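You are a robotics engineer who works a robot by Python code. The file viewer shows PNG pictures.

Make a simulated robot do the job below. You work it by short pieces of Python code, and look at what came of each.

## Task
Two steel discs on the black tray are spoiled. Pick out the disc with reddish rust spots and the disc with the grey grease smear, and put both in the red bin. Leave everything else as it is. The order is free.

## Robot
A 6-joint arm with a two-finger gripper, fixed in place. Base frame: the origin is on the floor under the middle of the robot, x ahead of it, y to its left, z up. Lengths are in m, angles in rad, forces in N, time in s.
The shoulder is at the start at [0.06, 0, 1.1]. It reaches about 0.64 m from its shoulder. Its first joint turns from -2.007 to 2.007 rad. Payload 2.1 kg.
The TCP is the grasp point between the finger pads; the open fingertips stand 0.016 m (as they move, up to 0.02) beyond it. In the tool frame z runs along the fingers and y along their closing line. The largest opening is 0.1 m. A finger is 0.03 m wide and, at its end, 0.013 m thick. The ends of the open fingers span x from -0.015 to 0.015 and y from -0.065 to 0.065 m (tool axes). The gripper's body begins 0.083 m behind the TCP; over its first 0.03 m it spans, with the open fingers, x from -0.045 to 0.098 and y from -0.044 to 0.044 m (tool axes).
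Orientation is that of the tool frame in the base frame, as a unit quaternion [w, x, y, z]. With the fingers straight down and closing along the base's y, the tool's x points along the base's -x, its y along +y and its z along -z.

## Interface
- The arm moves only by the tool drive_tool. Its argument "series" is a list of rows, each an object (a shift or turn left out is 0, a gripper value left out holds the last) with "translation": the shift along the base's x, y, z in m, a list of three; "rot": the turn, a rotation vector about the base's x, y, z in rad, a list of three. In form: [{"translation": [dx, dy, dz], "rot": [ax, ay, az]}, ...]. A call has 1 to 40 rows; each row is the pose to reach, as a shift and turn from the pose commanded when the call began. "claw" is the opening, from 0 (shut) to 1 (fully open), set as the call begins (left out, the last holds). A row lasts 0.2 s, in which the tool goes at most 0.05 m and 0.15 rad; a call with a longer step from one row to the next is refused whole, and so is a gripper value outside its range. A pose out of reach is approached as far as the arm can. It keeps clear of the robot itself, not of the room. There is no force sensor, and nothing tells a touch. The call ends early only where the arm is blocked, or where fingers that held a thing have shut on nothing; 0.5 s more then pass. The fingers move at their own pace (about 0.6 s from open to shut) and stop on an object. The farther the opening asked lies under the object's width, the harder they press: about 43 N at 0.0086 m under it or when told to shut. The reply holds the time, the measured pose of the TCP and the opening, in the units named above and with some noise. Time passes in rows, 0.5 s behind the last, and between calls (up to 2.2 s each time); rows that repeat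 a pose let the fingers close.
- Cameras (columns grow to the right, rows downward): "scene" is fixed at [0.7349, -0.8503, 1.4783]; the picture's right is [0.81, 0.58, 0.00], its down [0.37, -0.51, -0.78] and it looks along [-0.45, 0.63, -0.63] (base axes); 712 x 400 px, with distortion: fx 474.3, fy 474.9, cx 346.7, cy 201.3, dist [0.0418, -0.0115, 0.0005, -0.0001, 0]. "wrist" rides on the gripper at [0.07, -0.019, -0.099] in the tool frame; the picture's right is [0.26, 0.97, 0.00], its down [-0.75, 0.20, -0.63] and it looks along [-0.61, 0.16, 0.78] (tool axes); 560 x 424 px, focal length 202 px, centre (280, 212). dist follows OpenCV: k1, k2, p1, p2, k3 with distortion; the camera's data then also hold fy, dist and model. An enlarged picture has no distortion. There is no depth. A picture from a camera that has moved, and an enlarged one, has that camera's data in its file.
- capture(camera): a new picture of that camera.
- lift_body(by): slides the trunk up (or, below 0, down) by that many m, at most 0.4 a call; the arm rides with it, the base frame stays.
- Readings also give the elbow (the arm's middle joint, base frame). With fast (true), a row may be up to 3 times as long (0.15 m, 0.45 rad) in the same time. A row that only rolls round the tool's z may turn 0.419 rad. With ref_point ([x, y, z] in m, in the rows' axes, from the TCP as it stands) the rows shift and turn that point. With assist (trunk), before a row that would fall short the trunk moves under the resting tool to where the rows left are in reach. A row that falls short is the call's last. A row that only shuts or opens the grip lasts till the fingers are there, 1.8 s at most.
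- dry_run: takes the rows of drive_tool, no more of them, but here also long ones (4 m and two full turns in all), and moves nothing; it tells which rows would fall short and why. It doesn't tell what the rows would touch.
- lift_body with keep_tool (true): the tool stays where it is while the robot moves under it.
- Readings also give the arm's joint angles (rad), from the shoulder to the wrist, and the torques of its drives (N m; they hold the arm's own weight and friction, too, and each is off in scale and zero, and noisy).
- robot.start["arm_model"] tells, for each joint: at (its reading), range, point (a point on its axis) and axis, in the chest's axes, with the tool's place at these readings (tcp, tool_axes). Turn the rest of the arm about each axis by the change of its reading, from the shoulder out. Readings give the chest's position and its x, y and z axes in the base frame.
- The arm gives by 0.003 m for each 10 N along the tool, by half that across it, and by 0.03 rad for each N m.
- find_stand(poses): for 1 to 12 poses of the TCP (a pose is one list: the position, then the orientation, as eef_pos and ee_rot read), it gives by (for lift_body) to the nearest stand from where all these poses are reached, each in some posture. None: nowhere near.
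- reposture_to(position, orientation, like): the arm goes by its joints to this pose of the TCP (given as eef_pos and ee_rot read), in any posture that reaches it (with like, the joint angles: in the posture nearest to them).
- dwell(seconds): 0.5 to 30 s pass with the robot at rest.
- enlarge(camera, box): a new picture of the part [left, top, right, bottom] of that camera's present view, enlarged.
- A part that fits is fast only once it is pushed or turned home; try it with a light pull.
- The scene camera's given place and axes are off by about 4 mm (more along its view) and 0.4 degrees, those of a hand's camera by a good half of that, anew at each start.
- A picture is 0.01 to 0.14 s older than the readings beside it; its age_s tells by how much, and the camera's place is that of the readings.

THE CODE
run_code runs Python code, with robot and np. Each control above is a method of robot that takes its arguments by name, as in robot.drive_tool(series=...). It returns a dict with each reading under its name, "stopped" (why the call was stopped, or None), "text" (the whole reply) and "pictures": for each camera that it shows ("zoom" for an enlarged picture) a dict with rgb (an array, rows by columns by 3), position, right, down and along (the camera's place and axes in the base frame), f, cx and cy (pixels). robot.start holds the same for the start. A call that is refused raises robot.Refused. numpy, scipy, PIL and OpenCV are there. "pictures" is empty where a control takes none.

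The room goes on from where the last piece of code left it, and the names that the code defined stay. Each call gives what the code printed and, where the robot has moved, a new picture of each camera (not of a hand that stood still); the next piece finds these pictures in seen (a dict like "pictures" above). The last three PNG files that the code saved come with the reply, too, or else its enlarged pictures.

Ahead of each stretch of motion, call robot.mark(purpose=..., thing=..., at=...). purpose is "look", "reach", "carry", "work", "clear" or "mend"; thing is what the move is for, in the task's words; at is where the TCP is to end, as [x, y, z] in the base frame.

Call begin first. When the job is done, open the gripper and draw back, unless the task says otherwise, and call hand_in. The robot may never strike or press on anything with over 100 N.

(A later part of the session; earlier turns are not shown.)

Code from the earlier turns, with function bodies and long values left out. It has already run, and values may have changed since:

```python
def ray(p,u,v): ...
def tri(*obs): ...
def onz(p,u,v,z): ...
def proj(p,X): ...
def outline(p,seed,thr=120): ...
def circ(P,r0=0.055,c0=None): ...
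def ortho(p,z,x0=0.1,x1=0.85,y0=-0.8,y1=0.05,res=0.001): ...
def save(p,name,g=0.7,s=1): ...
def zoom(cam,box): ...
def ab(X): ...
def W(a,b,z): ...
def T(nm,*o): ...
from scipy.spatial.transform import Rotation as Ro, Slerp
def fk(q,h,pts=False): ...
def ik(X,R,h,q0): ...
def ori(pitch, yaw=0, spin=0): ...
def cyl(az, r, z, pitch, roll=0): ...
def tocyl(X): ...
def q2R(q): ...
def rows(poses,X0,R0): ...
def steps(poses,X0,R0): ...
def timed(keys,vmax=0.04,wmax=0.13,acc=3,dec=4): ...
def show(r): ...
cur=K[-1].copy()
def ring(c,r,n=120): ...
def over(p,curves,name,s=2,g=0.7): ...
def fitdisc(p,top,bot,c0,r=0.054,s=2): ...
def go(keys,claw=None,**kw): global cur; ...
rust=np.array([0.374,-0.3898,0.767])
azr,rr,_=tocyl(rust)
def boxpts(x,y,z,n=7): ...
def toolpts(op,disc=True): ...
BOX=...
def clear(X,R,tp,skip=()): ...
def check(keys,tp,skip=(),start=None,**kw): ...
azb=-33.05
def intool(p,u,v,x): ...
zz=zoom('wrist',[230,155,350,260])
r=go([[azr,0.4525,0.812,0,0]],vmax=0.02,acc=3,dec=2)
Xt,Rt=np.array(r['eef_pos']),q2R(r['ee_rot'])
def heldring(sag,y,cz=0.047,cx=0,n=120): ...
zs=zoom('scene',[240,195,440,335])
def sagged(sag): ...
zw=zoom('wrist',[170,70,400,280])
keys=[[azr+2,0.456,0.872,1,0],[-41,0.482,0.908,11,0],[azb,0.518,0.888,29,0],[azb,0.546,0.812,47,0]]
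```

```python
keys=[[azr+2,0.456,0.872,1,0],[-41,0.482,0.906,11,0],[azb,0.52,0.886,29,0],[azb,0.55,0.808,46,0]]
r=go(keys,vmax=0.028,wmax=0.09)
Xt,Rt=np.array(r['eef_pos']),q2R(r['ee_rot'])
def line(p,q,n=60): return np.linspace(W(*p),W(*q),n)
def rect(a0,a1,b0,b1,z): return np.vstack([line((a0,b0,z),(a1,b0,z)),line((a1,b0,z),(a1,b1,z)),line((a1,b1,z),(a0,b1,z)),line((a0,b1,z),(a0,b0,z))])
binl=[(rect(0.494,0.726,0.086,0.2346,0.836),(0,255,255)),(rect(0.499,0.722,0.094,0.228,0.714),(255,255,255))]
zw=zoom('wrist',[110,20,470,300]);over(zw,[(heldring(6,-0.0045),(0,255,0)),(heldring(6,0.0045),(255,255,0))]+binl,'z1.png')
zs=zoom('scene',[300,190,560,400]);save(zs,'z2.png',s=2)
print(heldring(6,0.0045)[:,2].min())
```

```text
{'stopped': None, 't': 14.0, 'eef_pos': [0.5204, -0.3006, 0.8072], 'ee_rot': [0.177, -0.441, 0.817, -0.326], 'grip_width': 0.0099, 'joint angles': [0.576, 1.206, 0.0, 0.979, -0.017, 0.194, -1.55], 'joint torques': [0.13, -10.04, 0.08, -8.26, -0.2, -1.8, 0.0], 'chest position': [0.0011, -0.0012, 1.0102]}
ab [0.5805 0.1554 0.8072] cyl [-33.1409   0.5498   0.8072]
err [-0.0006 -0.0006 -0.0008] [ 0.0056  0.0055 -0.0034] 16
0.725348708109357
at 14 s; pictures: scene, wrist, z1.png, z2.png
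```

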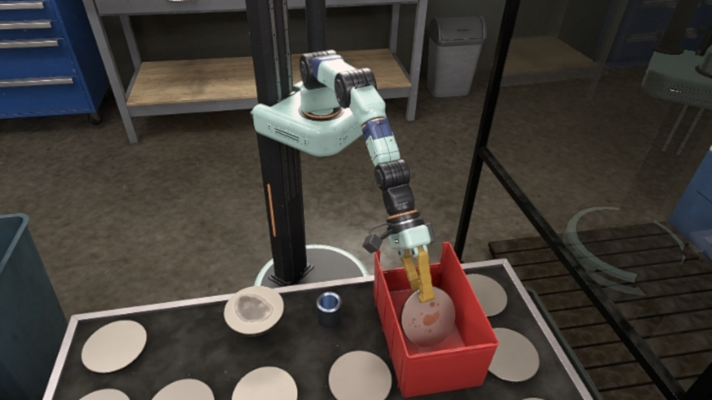

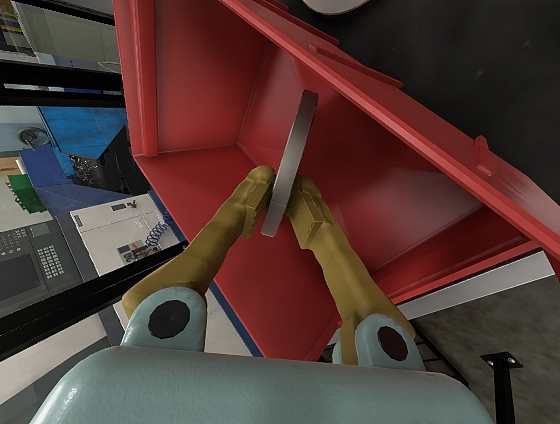

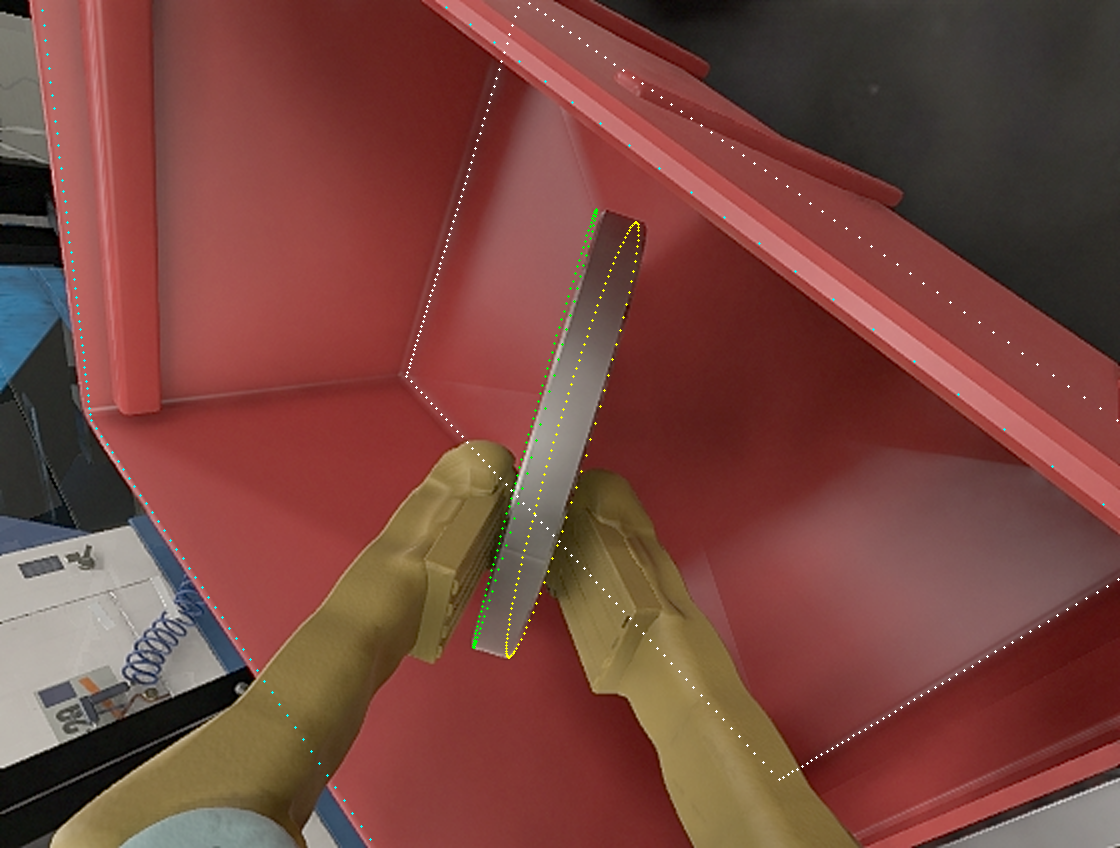

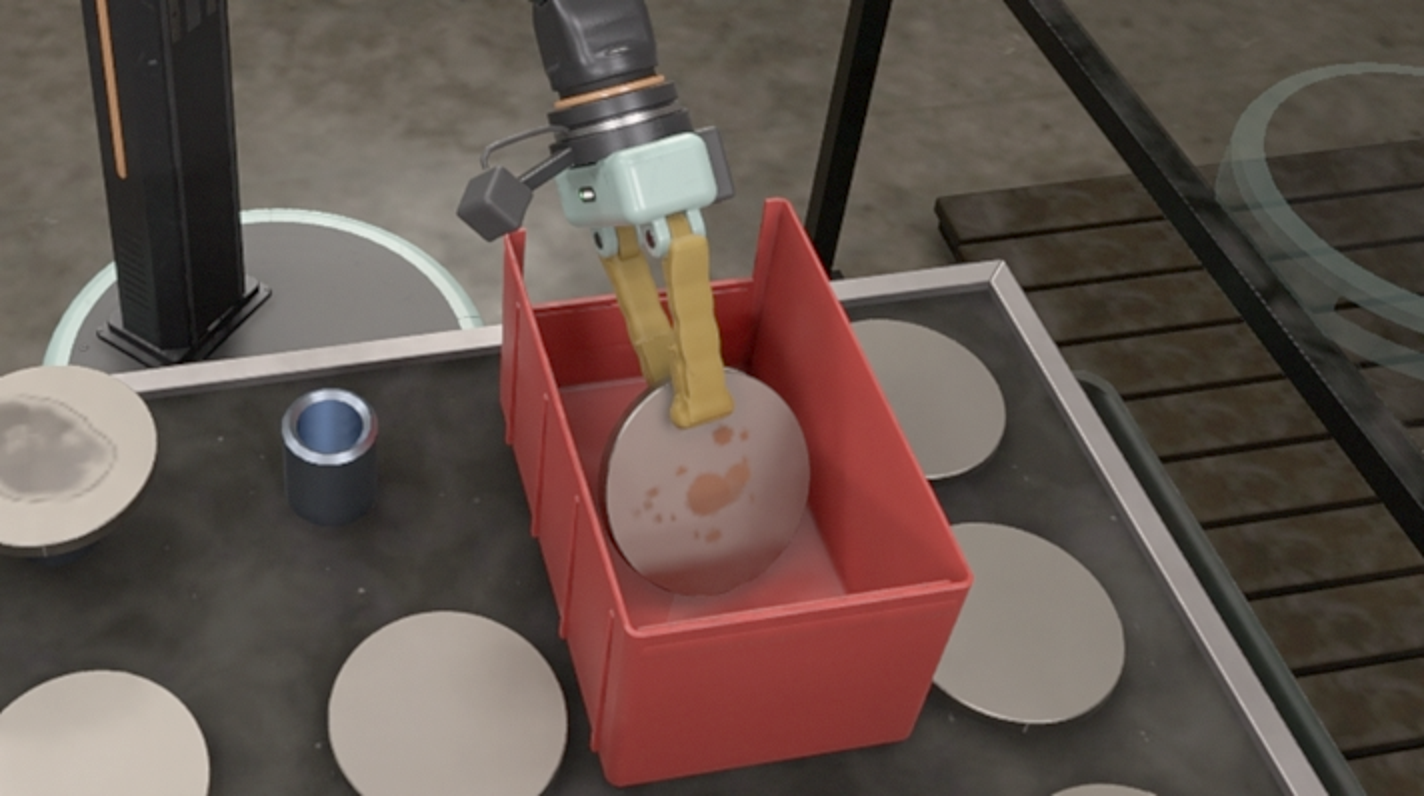

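```python
kd=[-33.2,0.562,0.797,46,0]
check([kd],sagged(8),vmax=0.008,acc=2,dec=3)
# scene -> corrected offset from the rust disc
grease=np.array([0.2687,-0.4944,0.767])+np.r_[rust[:2]-[0.3673,-0.3951],0];azg,rg_,_=tocyl(grease);print(grease,azg,rg_,ab(grease))
kback=[[-33.2,0.543,0.791,48,0],[-33.2,0.522,0.825,47,0],[-33.2,0.49,0.865,43,0]]
check(kback,toolpts(0.1,False),start=kd,vmax=0.018)
```

```text
[0.582  0.1564 0.8066] 46.0 [ 0.58  1.23  0.95 -0.    0.2  -1.57] 0.0 [(0.01, 'disc', 'floor'), (0.013, 'disc', 'R')]
[0.5857 0.1568 0.8033] 46.0 [ 0.58  1.26  0.89 -0.    0.22 -1.57] 0.0 [(0.006, 'disc', 'floor'), (0.012, 'disc', 'R')]
[0.5894 0.1571 0.7999] 46.0 [ 0.58  1.3   0.82 -0.    0.25 -1.57] 0.0 [(0.003, 'disc', 'floor'), (0.012, 'disc', 'R')]
[0.5917 0.1573 0.7978] 46.0 [ 0.58  1.33  0.77 -0.    0.27 -1.57] 0.0 [(0.001, 'disc', 'floor'), (0.012, 'disc', 'R')]
[0.5925 0.1574 0.797 ] 46.0 [ 0.58  1.34  0.75 -0.    0.28 -1.57] 0.0 [(0.0, 'disc', 'floor'), (0.012, 'disc', 'R')]
every row is in reach
[ 0.2754 -0.4891  0.767 ] -66.23127201857962 0.534430509982355 [ 0.5406 -0.1511  0.767 ]
[0.5893 0.1567 0.7951] 46.0 [ 0.58  1.33  0.79 -0.    0.26 -1.57] 0.0 [(0.015, 'body', 'pL'), (0.017, 'cam', 'L')]
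[0.5807 0.1549 0.7919] 48.0 [ 0.58  1.28  0.89 -0.    0.23 -1.57] 0.0 [(0.013, 'fing', 'lip'), (0.014, 'body', 'pL')]
[0.5676 0.1521 0.7952] 48.0 [ 0.58  1.19  1.07 -0.    0.15 -1.57] 0.0 [(0.004, 'fing', 'lip'), (0.014, 'body', 'pL')]
[0.5605 0.1507 0.81  ] 48.0 [ 0.58  1.1   1.18 -0.    0.12 -1.57] 0.0 [(0.005, 'fing', 'lip'), (0.018, 'body', 'pL')]
[0.5535 0.1492 0.8249] 47.0 [ 0.58  1.02  1.28 -0.    0.09 -1.57] 0.0 [(0.006, 'fing', 'lip'), (0.024, 'fing', 'pL')]
[0.5439 0.1472 0.8383] 46.0 [ 0.58  0.94  1.4  -0.01  0.04 -1.56] 0.0 [(0.005, 'fing', 'lip'), (0.024, 'fing', 'pL')]
[0.5348 0.1453 0.85  ] 45.0 [ 0.58  0.86  1.51  0.03 -0.02 -1.6 ] 0.0 [(0.013, 'fing', 'lip'), (0.024, 'fing', 'pL')]
[0.528  0.1439 0.8582] 44.0 [ 0.58  0.81  1.59  0.01 -0.06 -1.58] 0.0 [(0.02, 'fing', 'lip'), (0.024, 'fing', 'pL')]
[0.5237 0.143  0.8632] 43.0 [ 0.58  0.78  1.63  0.01 -0.09 -1.58] 0.0 [(0.024, 'fing', 'pL'), (0.025, 'fing', 'lip')]
[0.5221 0.1426 0.865 ] 43.0 [ 0.58  0.77  1.65  0.   -0.1  -1.58] 0.0 [(0.024, 'fing', 'pL'), (0.027, 'fing', 'lip')]
at 14 s; pictures: scene, wrist
```

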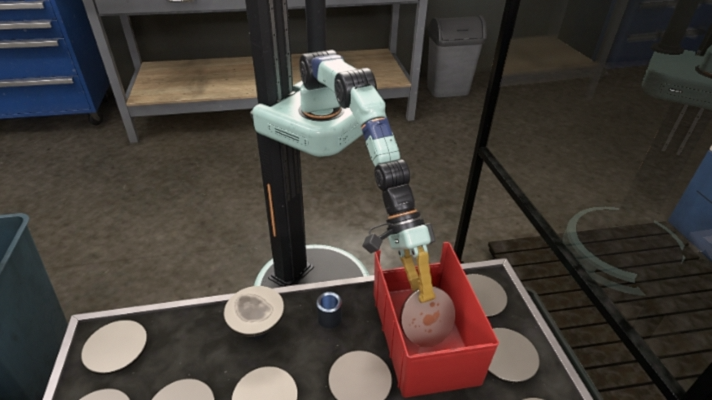

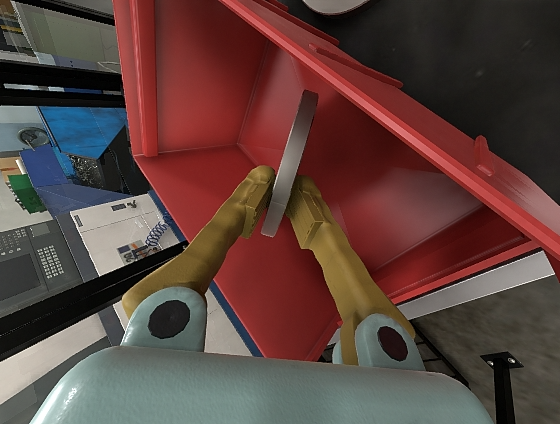

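```python
robot.mark(purpose='carry',thing='disc with reddish rust spots',at=cyl(*kd)[0].round(4).tolist())
r=go([kd],vmax=0.009,acc=2,dec=3)
robot.mark(purpose='clear',thing='disc with reddish rust spots',at=cyl(-33.2,0.5,0.865,43)[0].round(4).tolist())
r=robot.drive_tool(series=[{}],claw=1);show(r)
zs=zoom('scene',[300,190,560,400]);save(zs,'z2.png',s=2)
```

```text
{'stopped': None, 't': 15.2, 'eef_pos': [0.5295, -0.3069, 0.798], 'ee_rot': [0.181, -0.439, 0.814, -0.335], 'grip_width': 0.0099, 'joint angles': [0.578, 1.319, 0.0, 0.799, -0.014, 0.243, -1.555], 'joint torques': [0.46, -7.11, 0.12, -5.63, -0.08, -0.85, -0.04], 'chest position': [0.0, -0.0006, 1.0106]}
ab [0.5914 0.1574 0.798 ] cyl [-33.1716   0.5609   0.798 ]
err [-0.0008  0.0008  0.001 ] [-0.0068 -0.0113 -0.0019] 4
{'stopped': None, 't': 16.5, 'eef_pos': [0.5306, -0.3073, 0.7973], 'ee_rot': [0.179, -0.441, 0.815, -0.33], 'grip_width': 0.1, 'joint angles': [0.578, 1.346, 0.0, 0.75, 0.0, 0.276, -1.569], 'joint torques': [0.06, -8.06, 0.04, -7.05, -0.13, -1.05, -0.02], 'chest position': [0.0003, 0.0001, 1.0097]}
ab [0.5925 0.1579 0.7973] cyl [-33.1444   0.562    0.7973]
at 17 s; pictures: scene, wrist, z2.png
```

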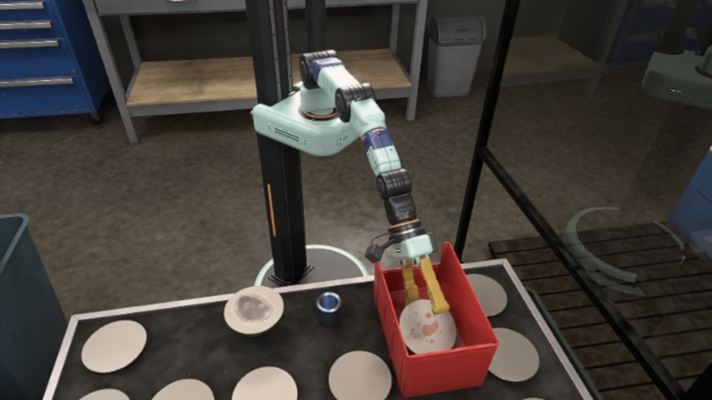

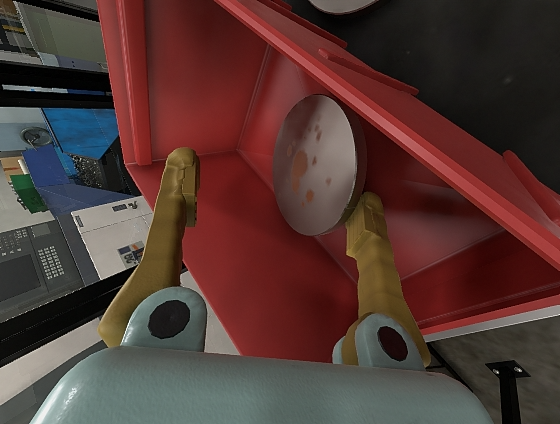

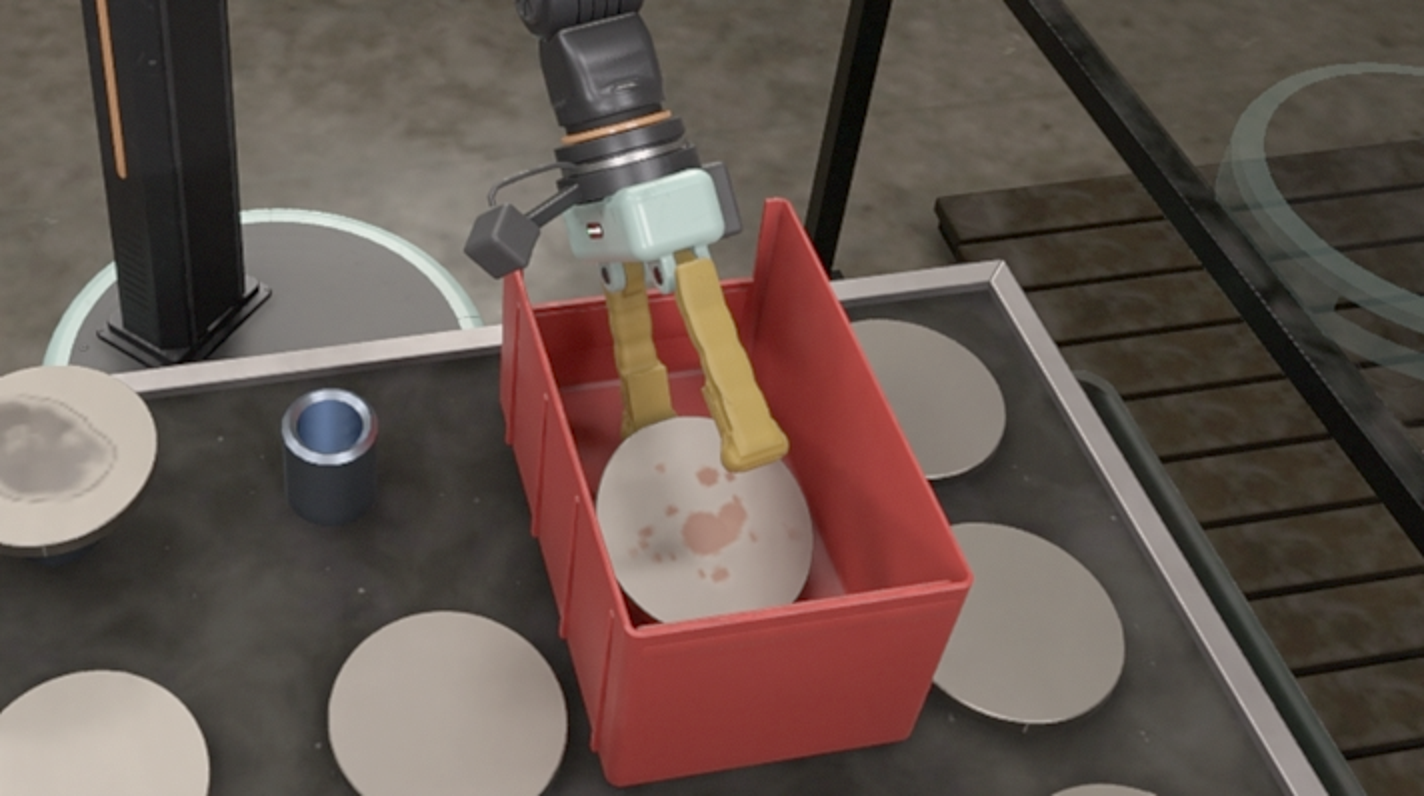

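```python
kback=[[-33.2,0.547,0.791,48,0],[-33.2,0.532,0.822,47,0]]
check(kback,toolpts(0.1,False),start=kd,vmax=0.014,dec=2)
kpre=[azg,rg_-0.093,0.7685,0,0]
ktr=[[-34,0.495,0.86,39,0],[-42,0.44,0.87,26,0],[-56,0.42,0.815,10,0],[azg+1.5,0.428,0.775,1,0],kpre]
print();check(ktr,toolpts(0.06,False),start=kback[-1],vmax=0.04,acc=2)
```

```text
[0.5904 0.1569 0.7956] 46.0 [ 0.58  1.33  0.77 -0.    0.27 -1.57] 0.0 [(0.015, 'body', 'pL'), (0.017, 'cam', 'L')]
[0.5849 0.1558 0.7927] 47.0 [ 0.58  1.31  0.83 -0.    0.26 -1.57] 0.0 [(0.014, 'body', 'pL'), (0.015, 'cam', 'L')]
[0.5754 0.1538 0.7914] 48.0 [ 0.58  1.25  0.95 -0.    0.21 -1.57] 0.0 [(0.008, 'fing', 'lip'), (0.014, 'body', 'pL')]
[0.5681 0.1522 0.7993] 48.0 [ 0.58  1.18  1.07 -0.    0.16 -1.57] 0.0 [(0.006, 'fing', 'lip'), (0.014, 'body', 'pL')]
[0.5647 0.1515 0.8099] 48.0 [ 0.58  1.13  1.13 -0.    0.14 -1.57] 0.0 [(0.008, 'fing', 'lip'), (0.016, 'body', 'pL')]
[0.5634 0.1513 0.8187] 47.0 [ 0.58  1.09  1.17 -0.    0.14 -1.57] 0.0 [(0.012, 'fing', 'lip'), (0.021, 'body', 'pL')]
[0.5632 0.1512 0.822 ] 47.0 [ 0.58  1.08  1.18 -0.    0.14 -1.57] 0.0 [(0.013, 'fing', 'lip'), (0.023, 'body', 'pL')]

[0.5552 0.1491 0.8328] 45.0 [ 0.58  1.    1.31 -0.01  0.05 -1.56] 0.0 [(0.024, 'fing', 'pL'), (0.029, 'fing', 'L')]
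[0.5344 0.1401 0.8566] 40.0 [ 0.59  0.83  1.61  0.   -0.17 -1.57] 0.0 [(0.019, 'fing', 'pL'), (0.025, 'fing', 'L')]
[0.5078 0.1155 0.8659] 34.0 [ 0.63  0.73  1.93  0.   -0.49 -1.57] 0.0 [(0.001, 'fing', 'pL'), (0.006, 'fing', 'L')]
[0.4884 0.0821 0.8695] 29.0 [ 0.7   0.7   2.13  0.   -0.75 -1.57] 0.0 [(0.005, 'fing', 'L'), (0.005, 'fing', 'pL')]
[0.4768 0.0477 0.8669] 23.0 [ 0.77  0.76  2.23  0.   -1.02 -1.57] 0.0 [(0.025, 'fing', 'L'), (0.026, 'fing', 'pL')]
[0.4674 0.0143 0.85  ] 18.0 [ 0.85  0.91  2.25  0.   -1.29 -1.57] 0.0 [(0.058, 'fing', 'L'), (0.06, 'fing', 'pL')]
[ 0.4593 -0.0171  0.8285] 13.0 [ 0.93  1.1   2.2   0.   -1.5  -1.57] 0.0 [(0.051, 'fing', 'post1'), (0.061, 'fing', 'rim')]
[ 0.4525 -0.0494  0.8079] 8.0 [ 1.    1.29  2.08  0.   -1.65 -1.57] 0.0 [(0.039, 'fing', 'grease'), (0.041, 'fing', 'rim')]
[ 0.4477 -0.0786  0.7893] 4.0 [ 1.08  1.45  1.93  0.   -1.73 -1.57] 0.0 [(0.023, 'fing', 'rim'), (0.028, 'fing', 'grease')]
[ 0.4454 -0.1     0.7762] 1.0 [ 1.12  1.55  1.8   0.   -1.75 -1.57] 0.0 [(0.011, 'fing', 'rim'), (0.017, 'fing', 'floor')]
[ 0.4506 -0.1129  0.7702] 0.0 [ 1.15  1.59  1.7   0.   -1.72 -1.57] 0.0 [(0.005, 'fing', 'rim'), (0.011, 'fing', 'floor')]
[ 0.4539 -0.1174  0.7685] 0.0 [ 1.16  1.61  1.66  0.   -1.7  -1.57] 0.0 [(0.004, 'fing', 'rim'), (0.01, 'fing', 'floor')]
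at 17 s; pictures: none, as the robot has not moved
```

```python
kback=[[-33.2,0.549,0.791,48,0],[-33.2,0.533,0.822,47,0]]
ktr=[[-33.2,0.492,0.86,40,0],[-37,0.435,0.872,29,0],[-53,0.415,0.825,12,0],[azg+1.5,0.426,0.776,1,0],kpre]
check(ktr,toolpts(0.043,False),start=kback[-1],vmax=0.04,acc=3)
print([clear(*cyl(*k),toolpts(0.1,False))[0] for k in timed([kback[-1]]+ktr,vmax=0.04,acc=3)[:4]])
```

```text
[0.5588 0.1503 0.8292] 46.0 [ 0.58  1.03  1.25 -0.    0.09 -1.57] 0.0 [(0.025, 'fing', 'pL'), (0.03, 'body', 'pL')]
[0.5445 0.1473 0.8457] 44.0 [ 0.58  0.91  1.45  0.01 -0.03 -1.59] 0.0 [(0.025, 'fing', 'pL'), (0.03, 'fing', 'L')]
[0.5155 0.14   0.8629] 38.0 [ 0.58  0.75  1.78  0.   -0.29 -1.57] 0.0 [(0.023, 'fing', 'pL'), (0.028, 'fing', 'L')]
[0.4845 0.1181 0.8703] 33.0 [ 0.62  0.66  2.09  0.   -0.61 -1.57] 0.0 [(0.009, 'fing', 'pL'), (0.013, 'fing', 'L')]
[0.4697 0.0896 0.8702] 26.0 [ 0.67  0.69  2.25  0.   -0.91 -1.57] 0.0 [(0.018, 'fing', 'pL'), (0.019, 'fing', 'L')]
[0.4638 0.0544 0.8581] 21.0 [ 0.76  0.82  2.29  0.   -1.18 -1.57] 0.0 [(0.026, 'fing', 'L'), (0.026, 'fing', 'pL')]
[0.4586 0.0193 0.8421] 16.0 [ 0.84  0.97  2.28  0.   -1.39 -1.57] 0.0 [(0.055, 'fing', 'L'), (0.057, 'fing', 'pL')]
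[ 0.4534 -0.0153  0.825 ] 12.0 [ 0.92  1.14  2.21  0.   -1.56 -1.57] 0.0 [(0.056, 'fing', 'post1'), (0.066, 'fing', 'rim')]
[ 0.4487 -0.0493  0.8069] 7.0 [ 1.01  1.31  2.08  0.   -1.69 -1.57] 0.0 [(0.04, 'fing', 'grease'), (0.048, 'fing', 'rim')]
[ 0.4448 -0.0793  0.7893] 3.0 [ 1.08  1.46  1.93  0.   -1.76 -1.57] 0.0 [(0.028, 'fing', 'grease'), (0.031, 'fing', 'rim')]
[ 0.4434 -0.101   0.7763] 1.0 [ 1.13  1.55  1.8   0.   -1.76 -1.57] 0.0 [(0.019, 'fing', 'rim'), (0.023, 'fing', 'grease')]
[ 0.4504 -0.1132  0.7703] 0.0 [ 1.15  1.59  1.7   0.   -1.72 -1.57] 0.0 [(0.012, 'fing', 'rim'), (0.018, 'fing', 'floor')]
[ 0.4539 -0.1174  0.7685] 0.0 [ 1.16  1.61  1.66  0.   -1.7  -1.57] 0.0 [(0.01, 'fing', 'rim'), (0.016, 'fing', 'floor')]
[(0.013, 'fing', 'lip'), (0.011, 'fing', 'lip'), (0.022, 'fing', 'lip'), (0.02, 'fing', 'pL')]
at 17 s; pictures: none, as the robot has not moved
```

```python
ktr=[[-33.2,0.492,0.864,40,0],[-36,0.428,0.878,29,0],[-53,0.412,0.826,12,0],[azg+1.5,0.426,0.776,1,0],kpre]
mc=min(clear(*cyl(*k),toolpts(0.043,False),skip=('rim','floor'))[0] for k in timed([kback[-1]]+ktr,vmax=0.01,wmax=0.04));print(mc)
assert mc[0]>=0.015
robot.mark(purpose='clear',thing='disc with reddish rust spots',at=cyl(*kback[-1])[0].round(4).tolist())
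r=go(kback,vmax=0.016,dec=2)
assert r['stopped'] is None
robot.mark(purpose='reach',thing='disc with the grey grease smear',at=cyl(azg,rg_-0.048,0.768,0)[0].round(4).tolist())
r=go(ktr,claw=0.42,vmax=0.04,acc=3)
zw=zoom('wrist',[170,70,400,244]);zs=zoom('scene',[200,200,560,400])
cur_=[(ring([*grease[:2],0.7718],0.054),(0,255,0)),(ring([*grease[:2],0.763],0.054),(255,255,0)),(ring([*grease[:2],0.712],0.0235,40),(0,255,255))]
over(zw,cur_,'z1.png');save(zs,'z2.png',s=2)
```

```text
(0.016, 'fing', 'pL')
{'stopped': None, 't': 18.6, 'eef_pos': [0.5061, -0.292, 0.823], 'ee_rot': [0.173, -0.443, 0.819, -0.321], 'grip_width': 0.1, 'joint angles': [0.578, 1.082, 0.0, 1.159, -0.009, 0.154, -1.562], 'joint torques': [0.08, -6.47, -0.02, -4.97, -0.05, -0.69, -0.06], 'chest position': [-0.0001, 0.0003, 1.0097]}
ab [0.5643 0.1514 0.823 ] cyl [-33.2072   0.5332   0.823 ]
err [ 0.0001 -0.0001  0.001 ] [ 0.0013  0.0039 -0.0001] 6
{'stopped': None, 't': 21.9, 'eef_pos': [0.2384, -0.4047, 0.767], 'ee_rot': [0.146, -0.145, 0.692, -0.692], 'grip_width': 0.042, 'joint angles': [1.154, 1.609, 0.0, 1.655, 0.003, -1.693, -1.569], 'joint torques': [0.63, -5.52, 0.0, -1.76, -0.07, -1.03, -0.06], 'chest position': [0.0, 0.0003, 1.0097]}
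ab [ 0.4547 -0.1176  0.767 ] cyl [-66.2111   0.4423   0.767 ]
err [ 0.0005 -0.0007 -0.0015] [ 0.0003 -0.0014 -0.0004] 14
at 22 s; pictures: scene, wrist, z1.png, z2.png
```

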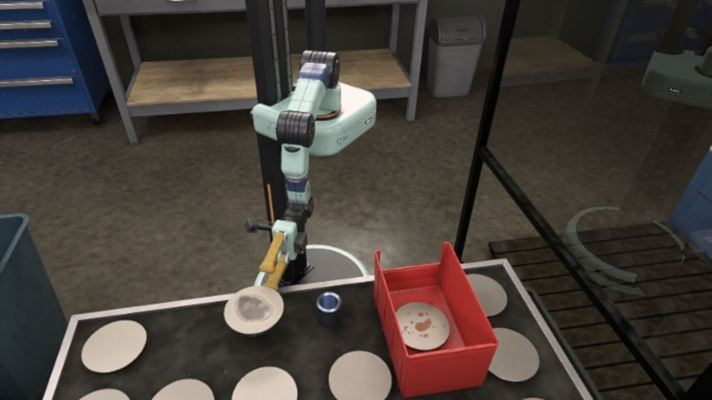

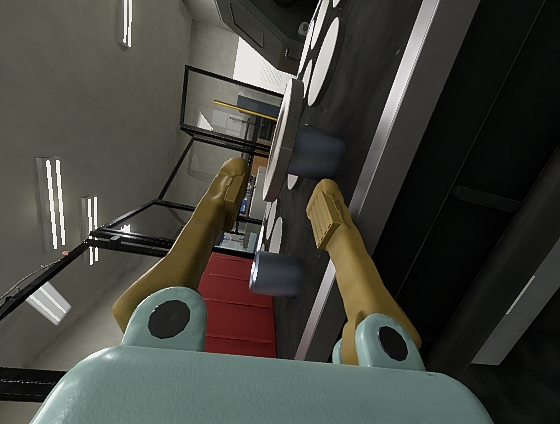

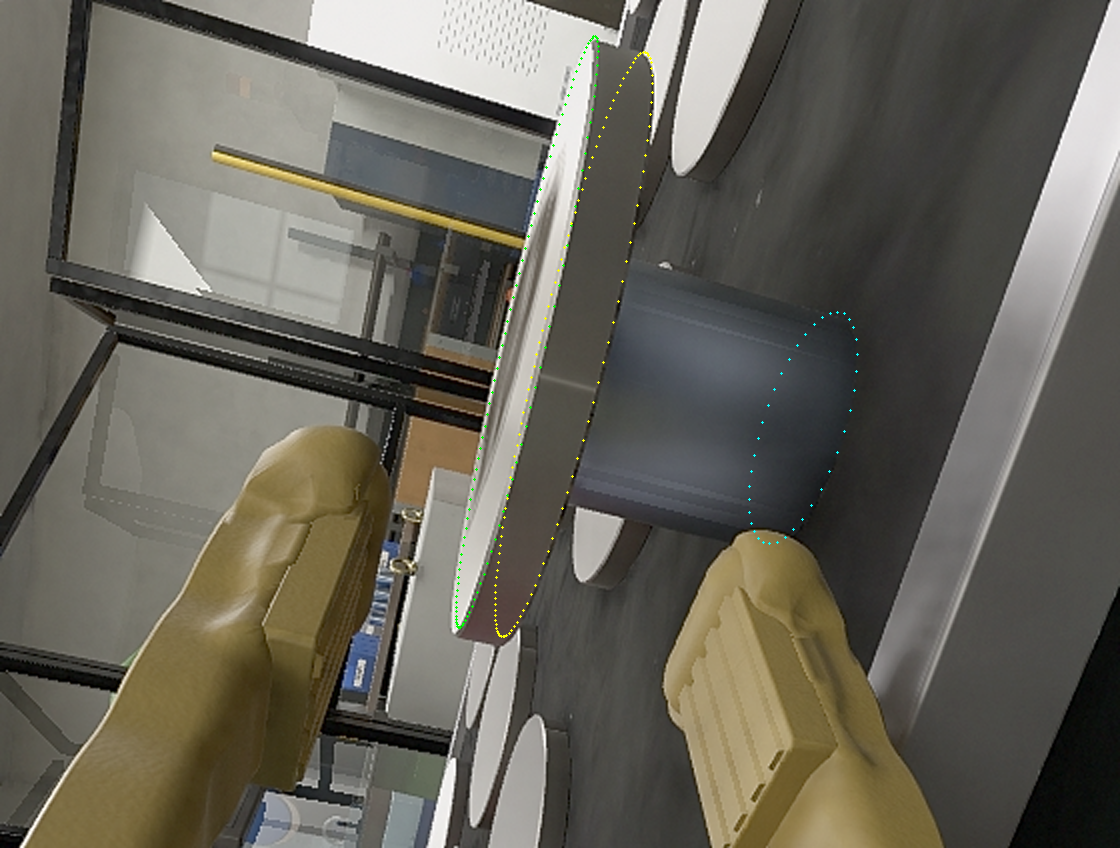

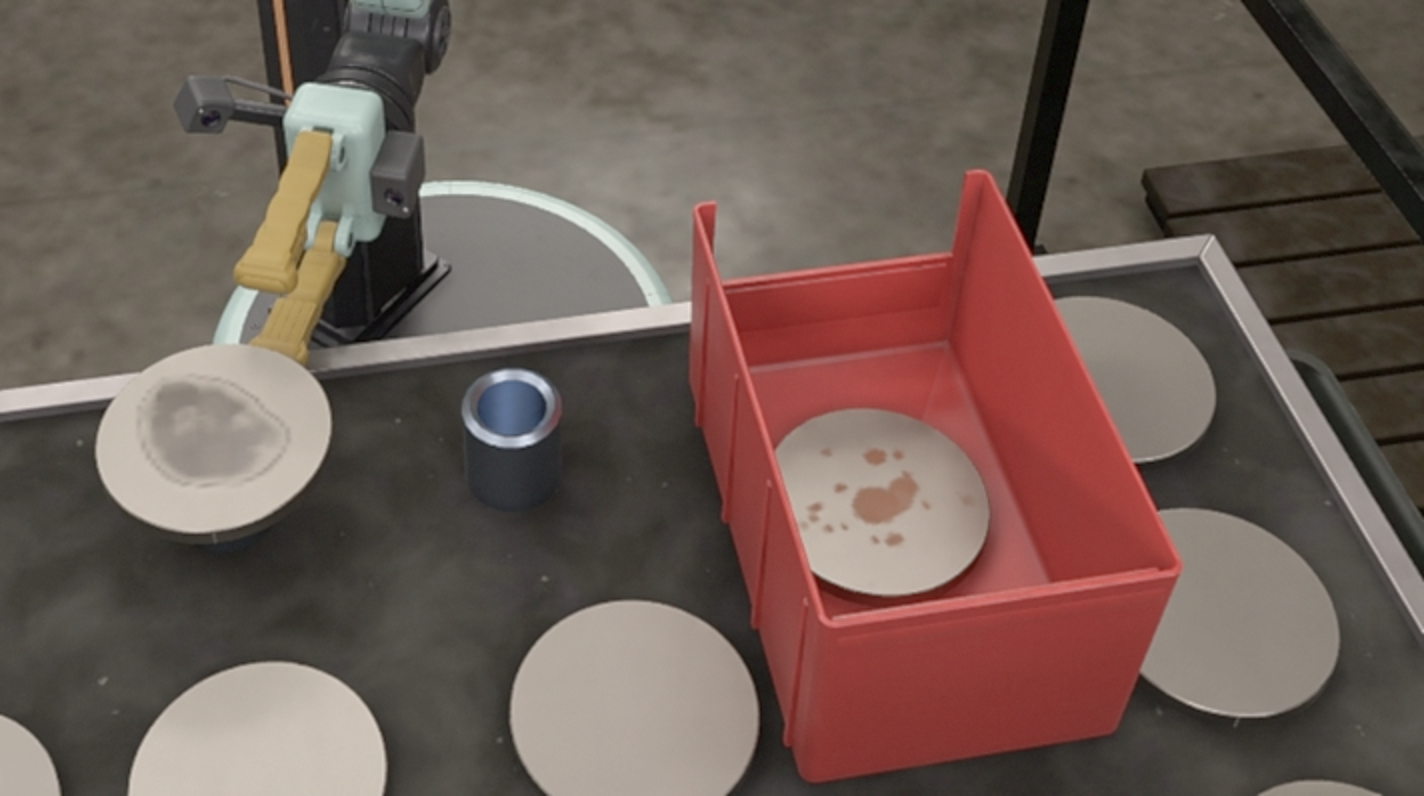

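```python
pts=[(862,408),(930,425),(975,465),(989,510),(965,565),(890,594),(820,575),(782,440)]
cb=circ([onz(zs,u/2,v/2,0.7225) for u,v in pts])[0];d1=np.r_[cb[:2]+rust[:2]-[0.3673,-0.3951],0.723];print('first disc',cb,ab(d1),tocyl(d1))
azg+=0.05
k=[azg,rg_-0.0485,0.7682,0,0]
robot.mark(purpose='reach',thing='disc with the grey grease smear',at=cyl(*k)[0].round(4).tolist())
r=go([k],vmax=0.022,acc=2,dec=3)
assert r['stopped'] is None
r=robot.drive_tool(series=[{}],claw=0);show(r)
assert 0.006<r['grip_width']<0.013
robot.mark(purpose='carry',thing='disc with the grey grease smear',at=cyl(-33.3,0.56,0.806,46)[0].round(4).tolist())
r=go([[azg,k[1],0.812,0,0]],vmax=0.02,acc=3,dec=2)
Xt,Rt=np.array(r['eef_pos']),q2R(r['ee_rot'])
zw=zoom('wrist',[170,70,400,280]);over(zw,[(heldring(6,-0.0045),(0,255,0)),(heldring(6,0.0045),(255,255,0))],'z1.png')
keys=[[azg+5,0.486,0.862,1,0],[-43,0.495,0.906,11,0],[-33.1,0.522,0.888,29,0],[-33.25,0.556,0.817,45,0]]
check(keys,sagged(15),skip=('grease',),vmax=0.03,wmax=0.09)
```

```text
first disc [ 0.5235 -0.3118  0.054 ] [0.5916 0.1582 0.723 ] (np.float64(-33.09833041588111), np.float64(0.5612755918441492), np.float64(0.723))
{'stopped': None, 't': 23.4, 'eef_pos': [0.2552, -0.4446, 0.7667], 'ee_rot': [-0.146, 0.145, -0.691, 0.692], 'grip_width': 0.042, 'joint angles': [1.155, 1.642, 0.0, 1.4, 0.002, -1.47, -1.571], 'joint torques': [-0.18, -5.95, -0.01, -2.56, 0.09, -1.05, -0.07], 'chest position': [-0.0001, 0.0002, 1.0097]}
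ab [ 0.4948 -0.1339  0.7667] cyl [-66.2963   0.4856   0.7667]
err [-0.001  -0.0001 -0.0015] [-0.0011 -0.0017 -0.0009] 5
{'stopped': None, 't': 24.4, 'eef_pos': [0.2569, -0.4448, 0.7692], 'ee_rot': [-0.146, 0.145, -0.692, 0.692], 'grip_width': 0.0101, 'joint angles': [1.155, 1.637, 0.0, 1.401, 0.002, -1.47, -1.571], 'joint torques': [0.12, -4.58, 0.1, -0.9, -0.01, -0.38, -0.05], 'chest position': [0.0001, 0.0001, 1.0102]}
ab [ 0.4962 -0.1329  0.7692] cyl [-66.1224   0.4864   0.7692]
{'stopped': None, 't': 26.5, 'eef_pos': [0.2559, -0.4448, 0.8109], 'ee_rot': [0.146, -0.145, 0.693, -0.691], 'grip_width': 0.0101, 'joint angles': [1.154, 1.429, 0.0, 1.637, 0.003, -1.494, -1.569], 'joint torques': [-0.46, -8.56, -0.02, -5.51, 0.07, -2.55, -0.04], 'chest position': [0.0006, -0.0018, 1.0096]}
ab [ 0.4955 -0.1336  0.8109] cyl [-66.2302   0.486    0.8109]
err [-0.0003 -0.0003 -0.0011] [ 0.0031 -0.0008 -0.0012] 5
[ 0.4968 -0.1299  0.8176] 0.0 [ 1.15  1.41  1.66  0.   -1.49 -1.57] 0.0 [(0.055, 'body', 'rim'), (0.058, 'fing', 'rim')]
[ 0.4998 -0.1216  0.831 ] 0.0 [ 1.13  1.34  1.72  0.   -1.49 -1.57] 0.0 [(0.068, 'body', 'rim'), (0.07, 'fing', 'rim')]
[ 0.505  -0.1065  0.8507] 1.0 [ 1.1   1.25  1.8   0.   -1.46 -1.57] 0.0 [(0.082, 'disc', 'post1'), (0.083, 'fing', 'post1')]
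[ 0.5116 -0.0845  0.8668] 1.0 [ 1.05  1.17  1.86  0.   -1.43 -1.57] 0.0 [(0.084, 'fing', 'post1'), (0.09, 'disc', 'post1')]
[ 0.5183 -0.0596  0.8784] 2.0 [ 1.    1.1   1.9   0.   -1.39 -1.57] 0.0 [(0.09, 'fing', 'post1'), (0.096, 'body', 'L')]
[ 0.5243 -0.0338  0.8881] 4.0 [ 0.94  1.04  1.93  0.   -1.33 -1.57] 0.0 [(0.078, 'body', 'L'), (0.078, 'body', 'pL')]
[ 0.5293 -0.0071  0.8959] 5.0 [ 0.89  0.98  1.95  0.   -1.26 -1.57] 0.0 [(0.059, 'disc', 'L'), (0.064, 'body', 'L')]
[0.5333 0.0202 0.902 ] 7.0 [ 0.83  0.92  1.96  0.   -1.18 -1.57] 0.0 [(0.042, 'disc', 'L'), (0.059, 'body', 'L')]
[0.5362 0.0481 0.9056] 10.0 [ 0.77  0.88  1.96  0.   -1.09 -1.57] 0.0 [(0.031, 'disc', 'L'), (0.048, 'fing', 'L')]
[0.5386 0.0762 0.9055] 13.0 [ 0.72  0.84  1.93  0.   -0.98 -1.57] 0.0 [(0.022, 'disc', 'L'), (0.046, 'fing', 'L')]
[0.5412 0.1029 0.9029] 17.0 [ 0.66  0.82  1.89  0.   -0.85 -1.57] 0.0 [(0.015, 'disc', 'L'), (0.042, 'fing', 'L')]
[0.5441 0.1262 0.8988] 21.0 [ 0.62  0.81  1.82  0.   -0.7  -1.57] 0.0 [(0.015, 'disc', 'L'), (0.043, 'fing', 'L')]
[0.5482 0.1438 0.8934] 25.0 [ 0.59  0.81  1.73  0.   -0.54 -1.57] 0.0 [(0.018, 'disc', 'L'), (0.029, 'disc', 'R')]
[0.5552 0.1505 0.8858] 30.0 [ 0.58  0.84  1.61  0.   -0.36 -1.57] 0.0 [(0.017, 'disc', 'L'), (0.02, 'disc', 'R')]
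[0.5646 0.1524 0.8695] 35.0 [ 0.58  0.91  1.46  0.   -0.19 -1.57] 0.0 [(0.013, 'disc', 'L'), (0.016, 'disc', 'R')]
[0.5739 0.154  0.8483] 39.0 [ 0.58  1.02  1.27  0.01 -0.04 -1.58] 0.0 [(0.014, 'disc', 'L'), (0.015, 'disc', 'R')]
[0.5809 0.155  0.8314] 42.0 [ 0.58  1.12  1.11 -0.    0.09 -1.57] 0.0 [(0.014, 'disc', 'R'), (0.015, 'disc', 'L')]
[0.5852 0.1555 0.8209] 44.0 [ 0.58  1.19  0.99 -0.    0.17 -1.57] 0.0 [(0.014, 'disc', 'R'), (0.015, 'disc', 'L')]
[0.5868 0.1557 0.817 ] 45.0 [ 0.58  1.22  0.93 -0.    0.21 -1.57] 0.0 [(0.014, 'disc', 'R'), (0.015, 'disc', 'L')]
every row is in reach
at 27 s; pictures: scene, wrist, z1.png
```

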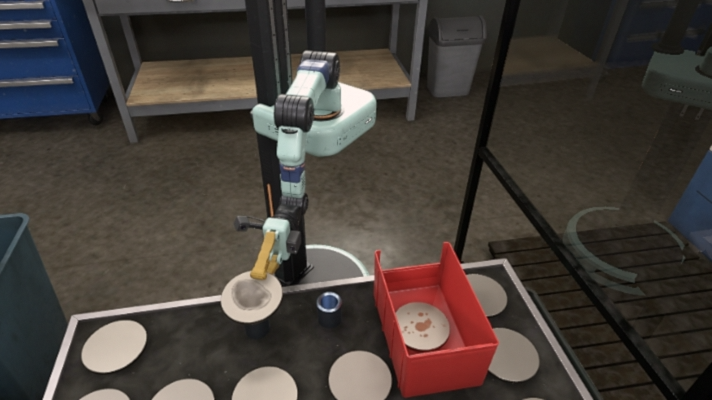

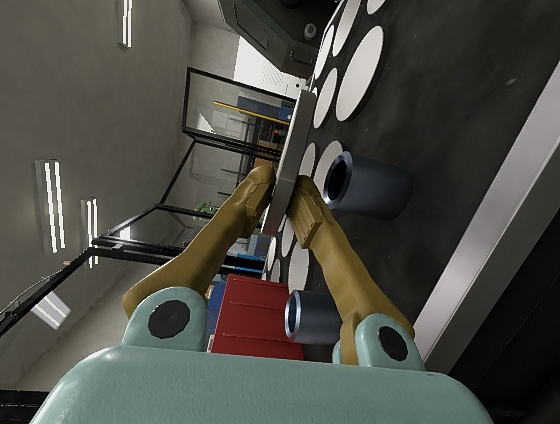

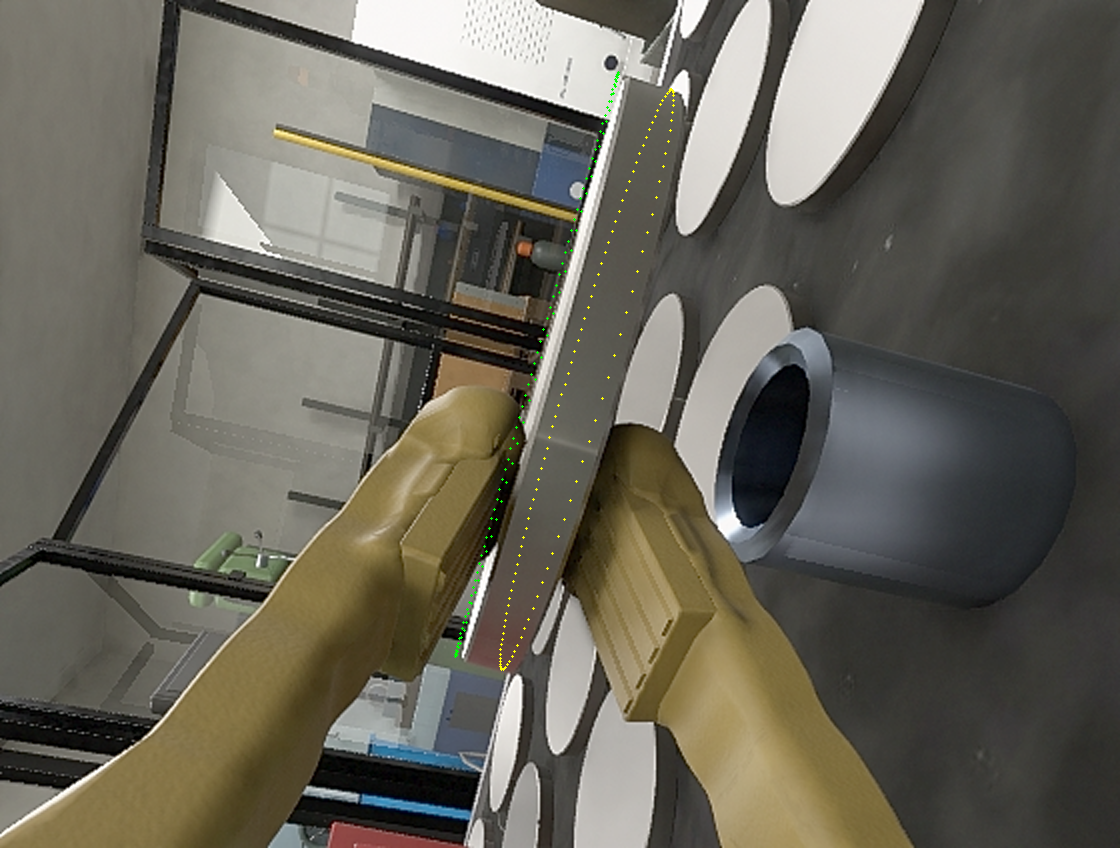

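```python
kd=[-33.1,0.5505,0.8062,45,0]
keys=[[azg+5,0.486,0.862,1,0],[-43,0.495,0.906,11,0],[-33.1,0.522,0.888,29,0],kd]
print(min(clear(*cyl(*k),sagged(9),skip=('grease','floor'))[0] for k in timed([cur]+keys,vmax=0.015,wmax=0.05)))
robot.mark(purpose='carry',thing='disc with the grey grease smear',at=cyl(*kd)[0].round(4).tolist())
r=go(keys,vmax=0.03,wmax=0.09,dec=6)
Xt,Rt=np.array(r['eef_pos']),q2R(r['ee_rot'])
zw=zoom('wrist',[110,20,470,300]);over(zw,[(heldring(8,-0.0045),(0,255,0)),(heldring(8,0.0045),(255,255,0)),(ring(d1,0.054),(255,0,255))]+binl,'z1.png')
zs=zoom('scene',[300,190,560,400]);save(zs,'z2.png',s=2)
hr=heldring(8,0.0045);print(tocyl(hr[hr[:,2].argmin()]))
BOX['disc1']=((0.537,0.646),(0.104,0.212),(0.71,0.7245))
kback=[[-33.1,0.544,0.788,58,0],[-33.1,0.533,0.82,58,0],[-33.1,0.505,0.88,54,0],[-33.1,0.44,0.95,50,0]]
check(kback,toolpts(0.1,False),vmax=0.025,wmax=0.07,skip=('grease',))
```

```text
(0.013, 'disc', 'L')
{'stopped': None, 't': 30.8, 'eef_pos': [0.5208, -0.2993, 0.8091], 'ee_rot': [0.183, -0.439, 0.81, -0.343], 'grip_width': 0.0101, 'joint angles': [0.574, 1.197, 0.0, 1.03, -0.052, 0.117, -1.52], 'joint torques': [0.23, -7.02, -0.01, -5.21, -0.14, -0.91, -0.03], 'chest position': [-0.0006, 0.0009, 1.0111]}
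ab [0.5799 0.1566 0.8091] cyl [-33.0046   0.5495   0.8091]
err [-0.0004  0.0013  0.0029] [-0.0111 -0.0085 -0.0017] 20
(np.float64(-32.99267859849573), np.float64(0.6092088834081015), np.float64(0.7277931669268742))
[0.5811 0.1559 0.8041] 46.0 [ 0.58  1.23  0.96 -0.    0.18 -1.57] 0.0 [(0.015, 'body', 'pL'), (0.019, 'fing', 'lip')]
[0.5809 0.1559 0.7995] 48.0 [ 0.58  1.27  0.88 -0.    0.27 -1.57] 0.0 [(0.015, 'body', 'pL'), (0.017, 'fing', 'lip')]
[0.5803 0.1558 0.7937] 51.0 [ 0.58  1.34  0.71 -0.    0.42 -1.57] 0.0 [(0.015, 'fing', 'lip'), (0.016, 'body', 'pL')]
[0.5788 0.1555 0.7894] 55.0 [ 0.58  1.53  0.28 -0.    0.72 -1.57] 0.0 [(0.014, 'fing', 'lip'), (0.015, 'fing', 'disc1')]
[0.5724 0.1541 0.7931] 58.0 [ 0.58  1.51  0.28 -0.    0.79 -1.57] 0.001 [(0.01, 'fing', 'lip'), (0.016, 'body', 'pL')]
[0.5655 0.1527 0.8156] 58.0 [ 0.58  1.57  0.03 -0.    0.98 -1.57] 0.002 [(0.011, 'fing', 'lip'), (0.026, 'fing', 'pL')]
[0.5571 0.1509 0.8375] 57.0 [ 0.58  1.51  0.03 -0.    1.06 -1.57] 0.01 [(0.012, 'fing', 'lip'), (0.026, 'fing', 'pL')]
[0.5478 0.1489 0.859 ] 56.0 [ 0.58  1.46  0.03 -0.    1.12 -1.57] 0.02 [(0.026, 'fing', 'pL'), (0.029, 'fing', 'lip')]
[0.5368 0.1466 0.8796] 54.0 [ 0.58  1.4   0.03 -0.    1.18 -1.57] 0.03 [(0.025, 'fing', 'pL'), (0.03, 'fing', 'L')]
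[0.5236 0.1438 0.8989] 53.0 [ 0.58  1.35  0.03 -0.    1.26 -1.57] 0.04 [(0.027, 'fing', 'pL'), (0.032, 'fing', 'L')]
[0.5088 0.1407 0.9169] 52.0 [ 0.58  1.29  0.03 -0.    1.33 -1.57] 0.049 [(0.041, 'fing', 'pL'), (0.044, 'fing', 'L')]
[0.4941 0.1376 0.9319] 51.0 [ 0.58  1.24  0.03 -0.    1.4  -1.57] 0.058 [(0.058, 'fing', 'pL'), (0.06, 'fing', 'L')]
[0.4829 0.1352 0.942 ] 50.0 [ 0.58  1.2   0.03 -0.    1.45 -1.57] 0.065 [(0.071, 'fing', 'pL'), (0.073, 'fing', 'L')]
[0.4757 0.1337 0.9479] 50.0 [ 0.58  1.18  0.03 -0.    1.48 -1.57] 0.069 [(0.08, 'fing', 'pL'), (0.081, 'fing', 'L')]
[0.473  0.1332 0.95  ] 50.0 [ 0.58  1.17  0.03 -0.    1.5  -1.57] 0.07 [(0.083, 'fing', 'pL'), (0.084, 'fing', 'L')]
every row is in reach
at 31 s; pictures: scene, wrist, z1.png, z2.png
```

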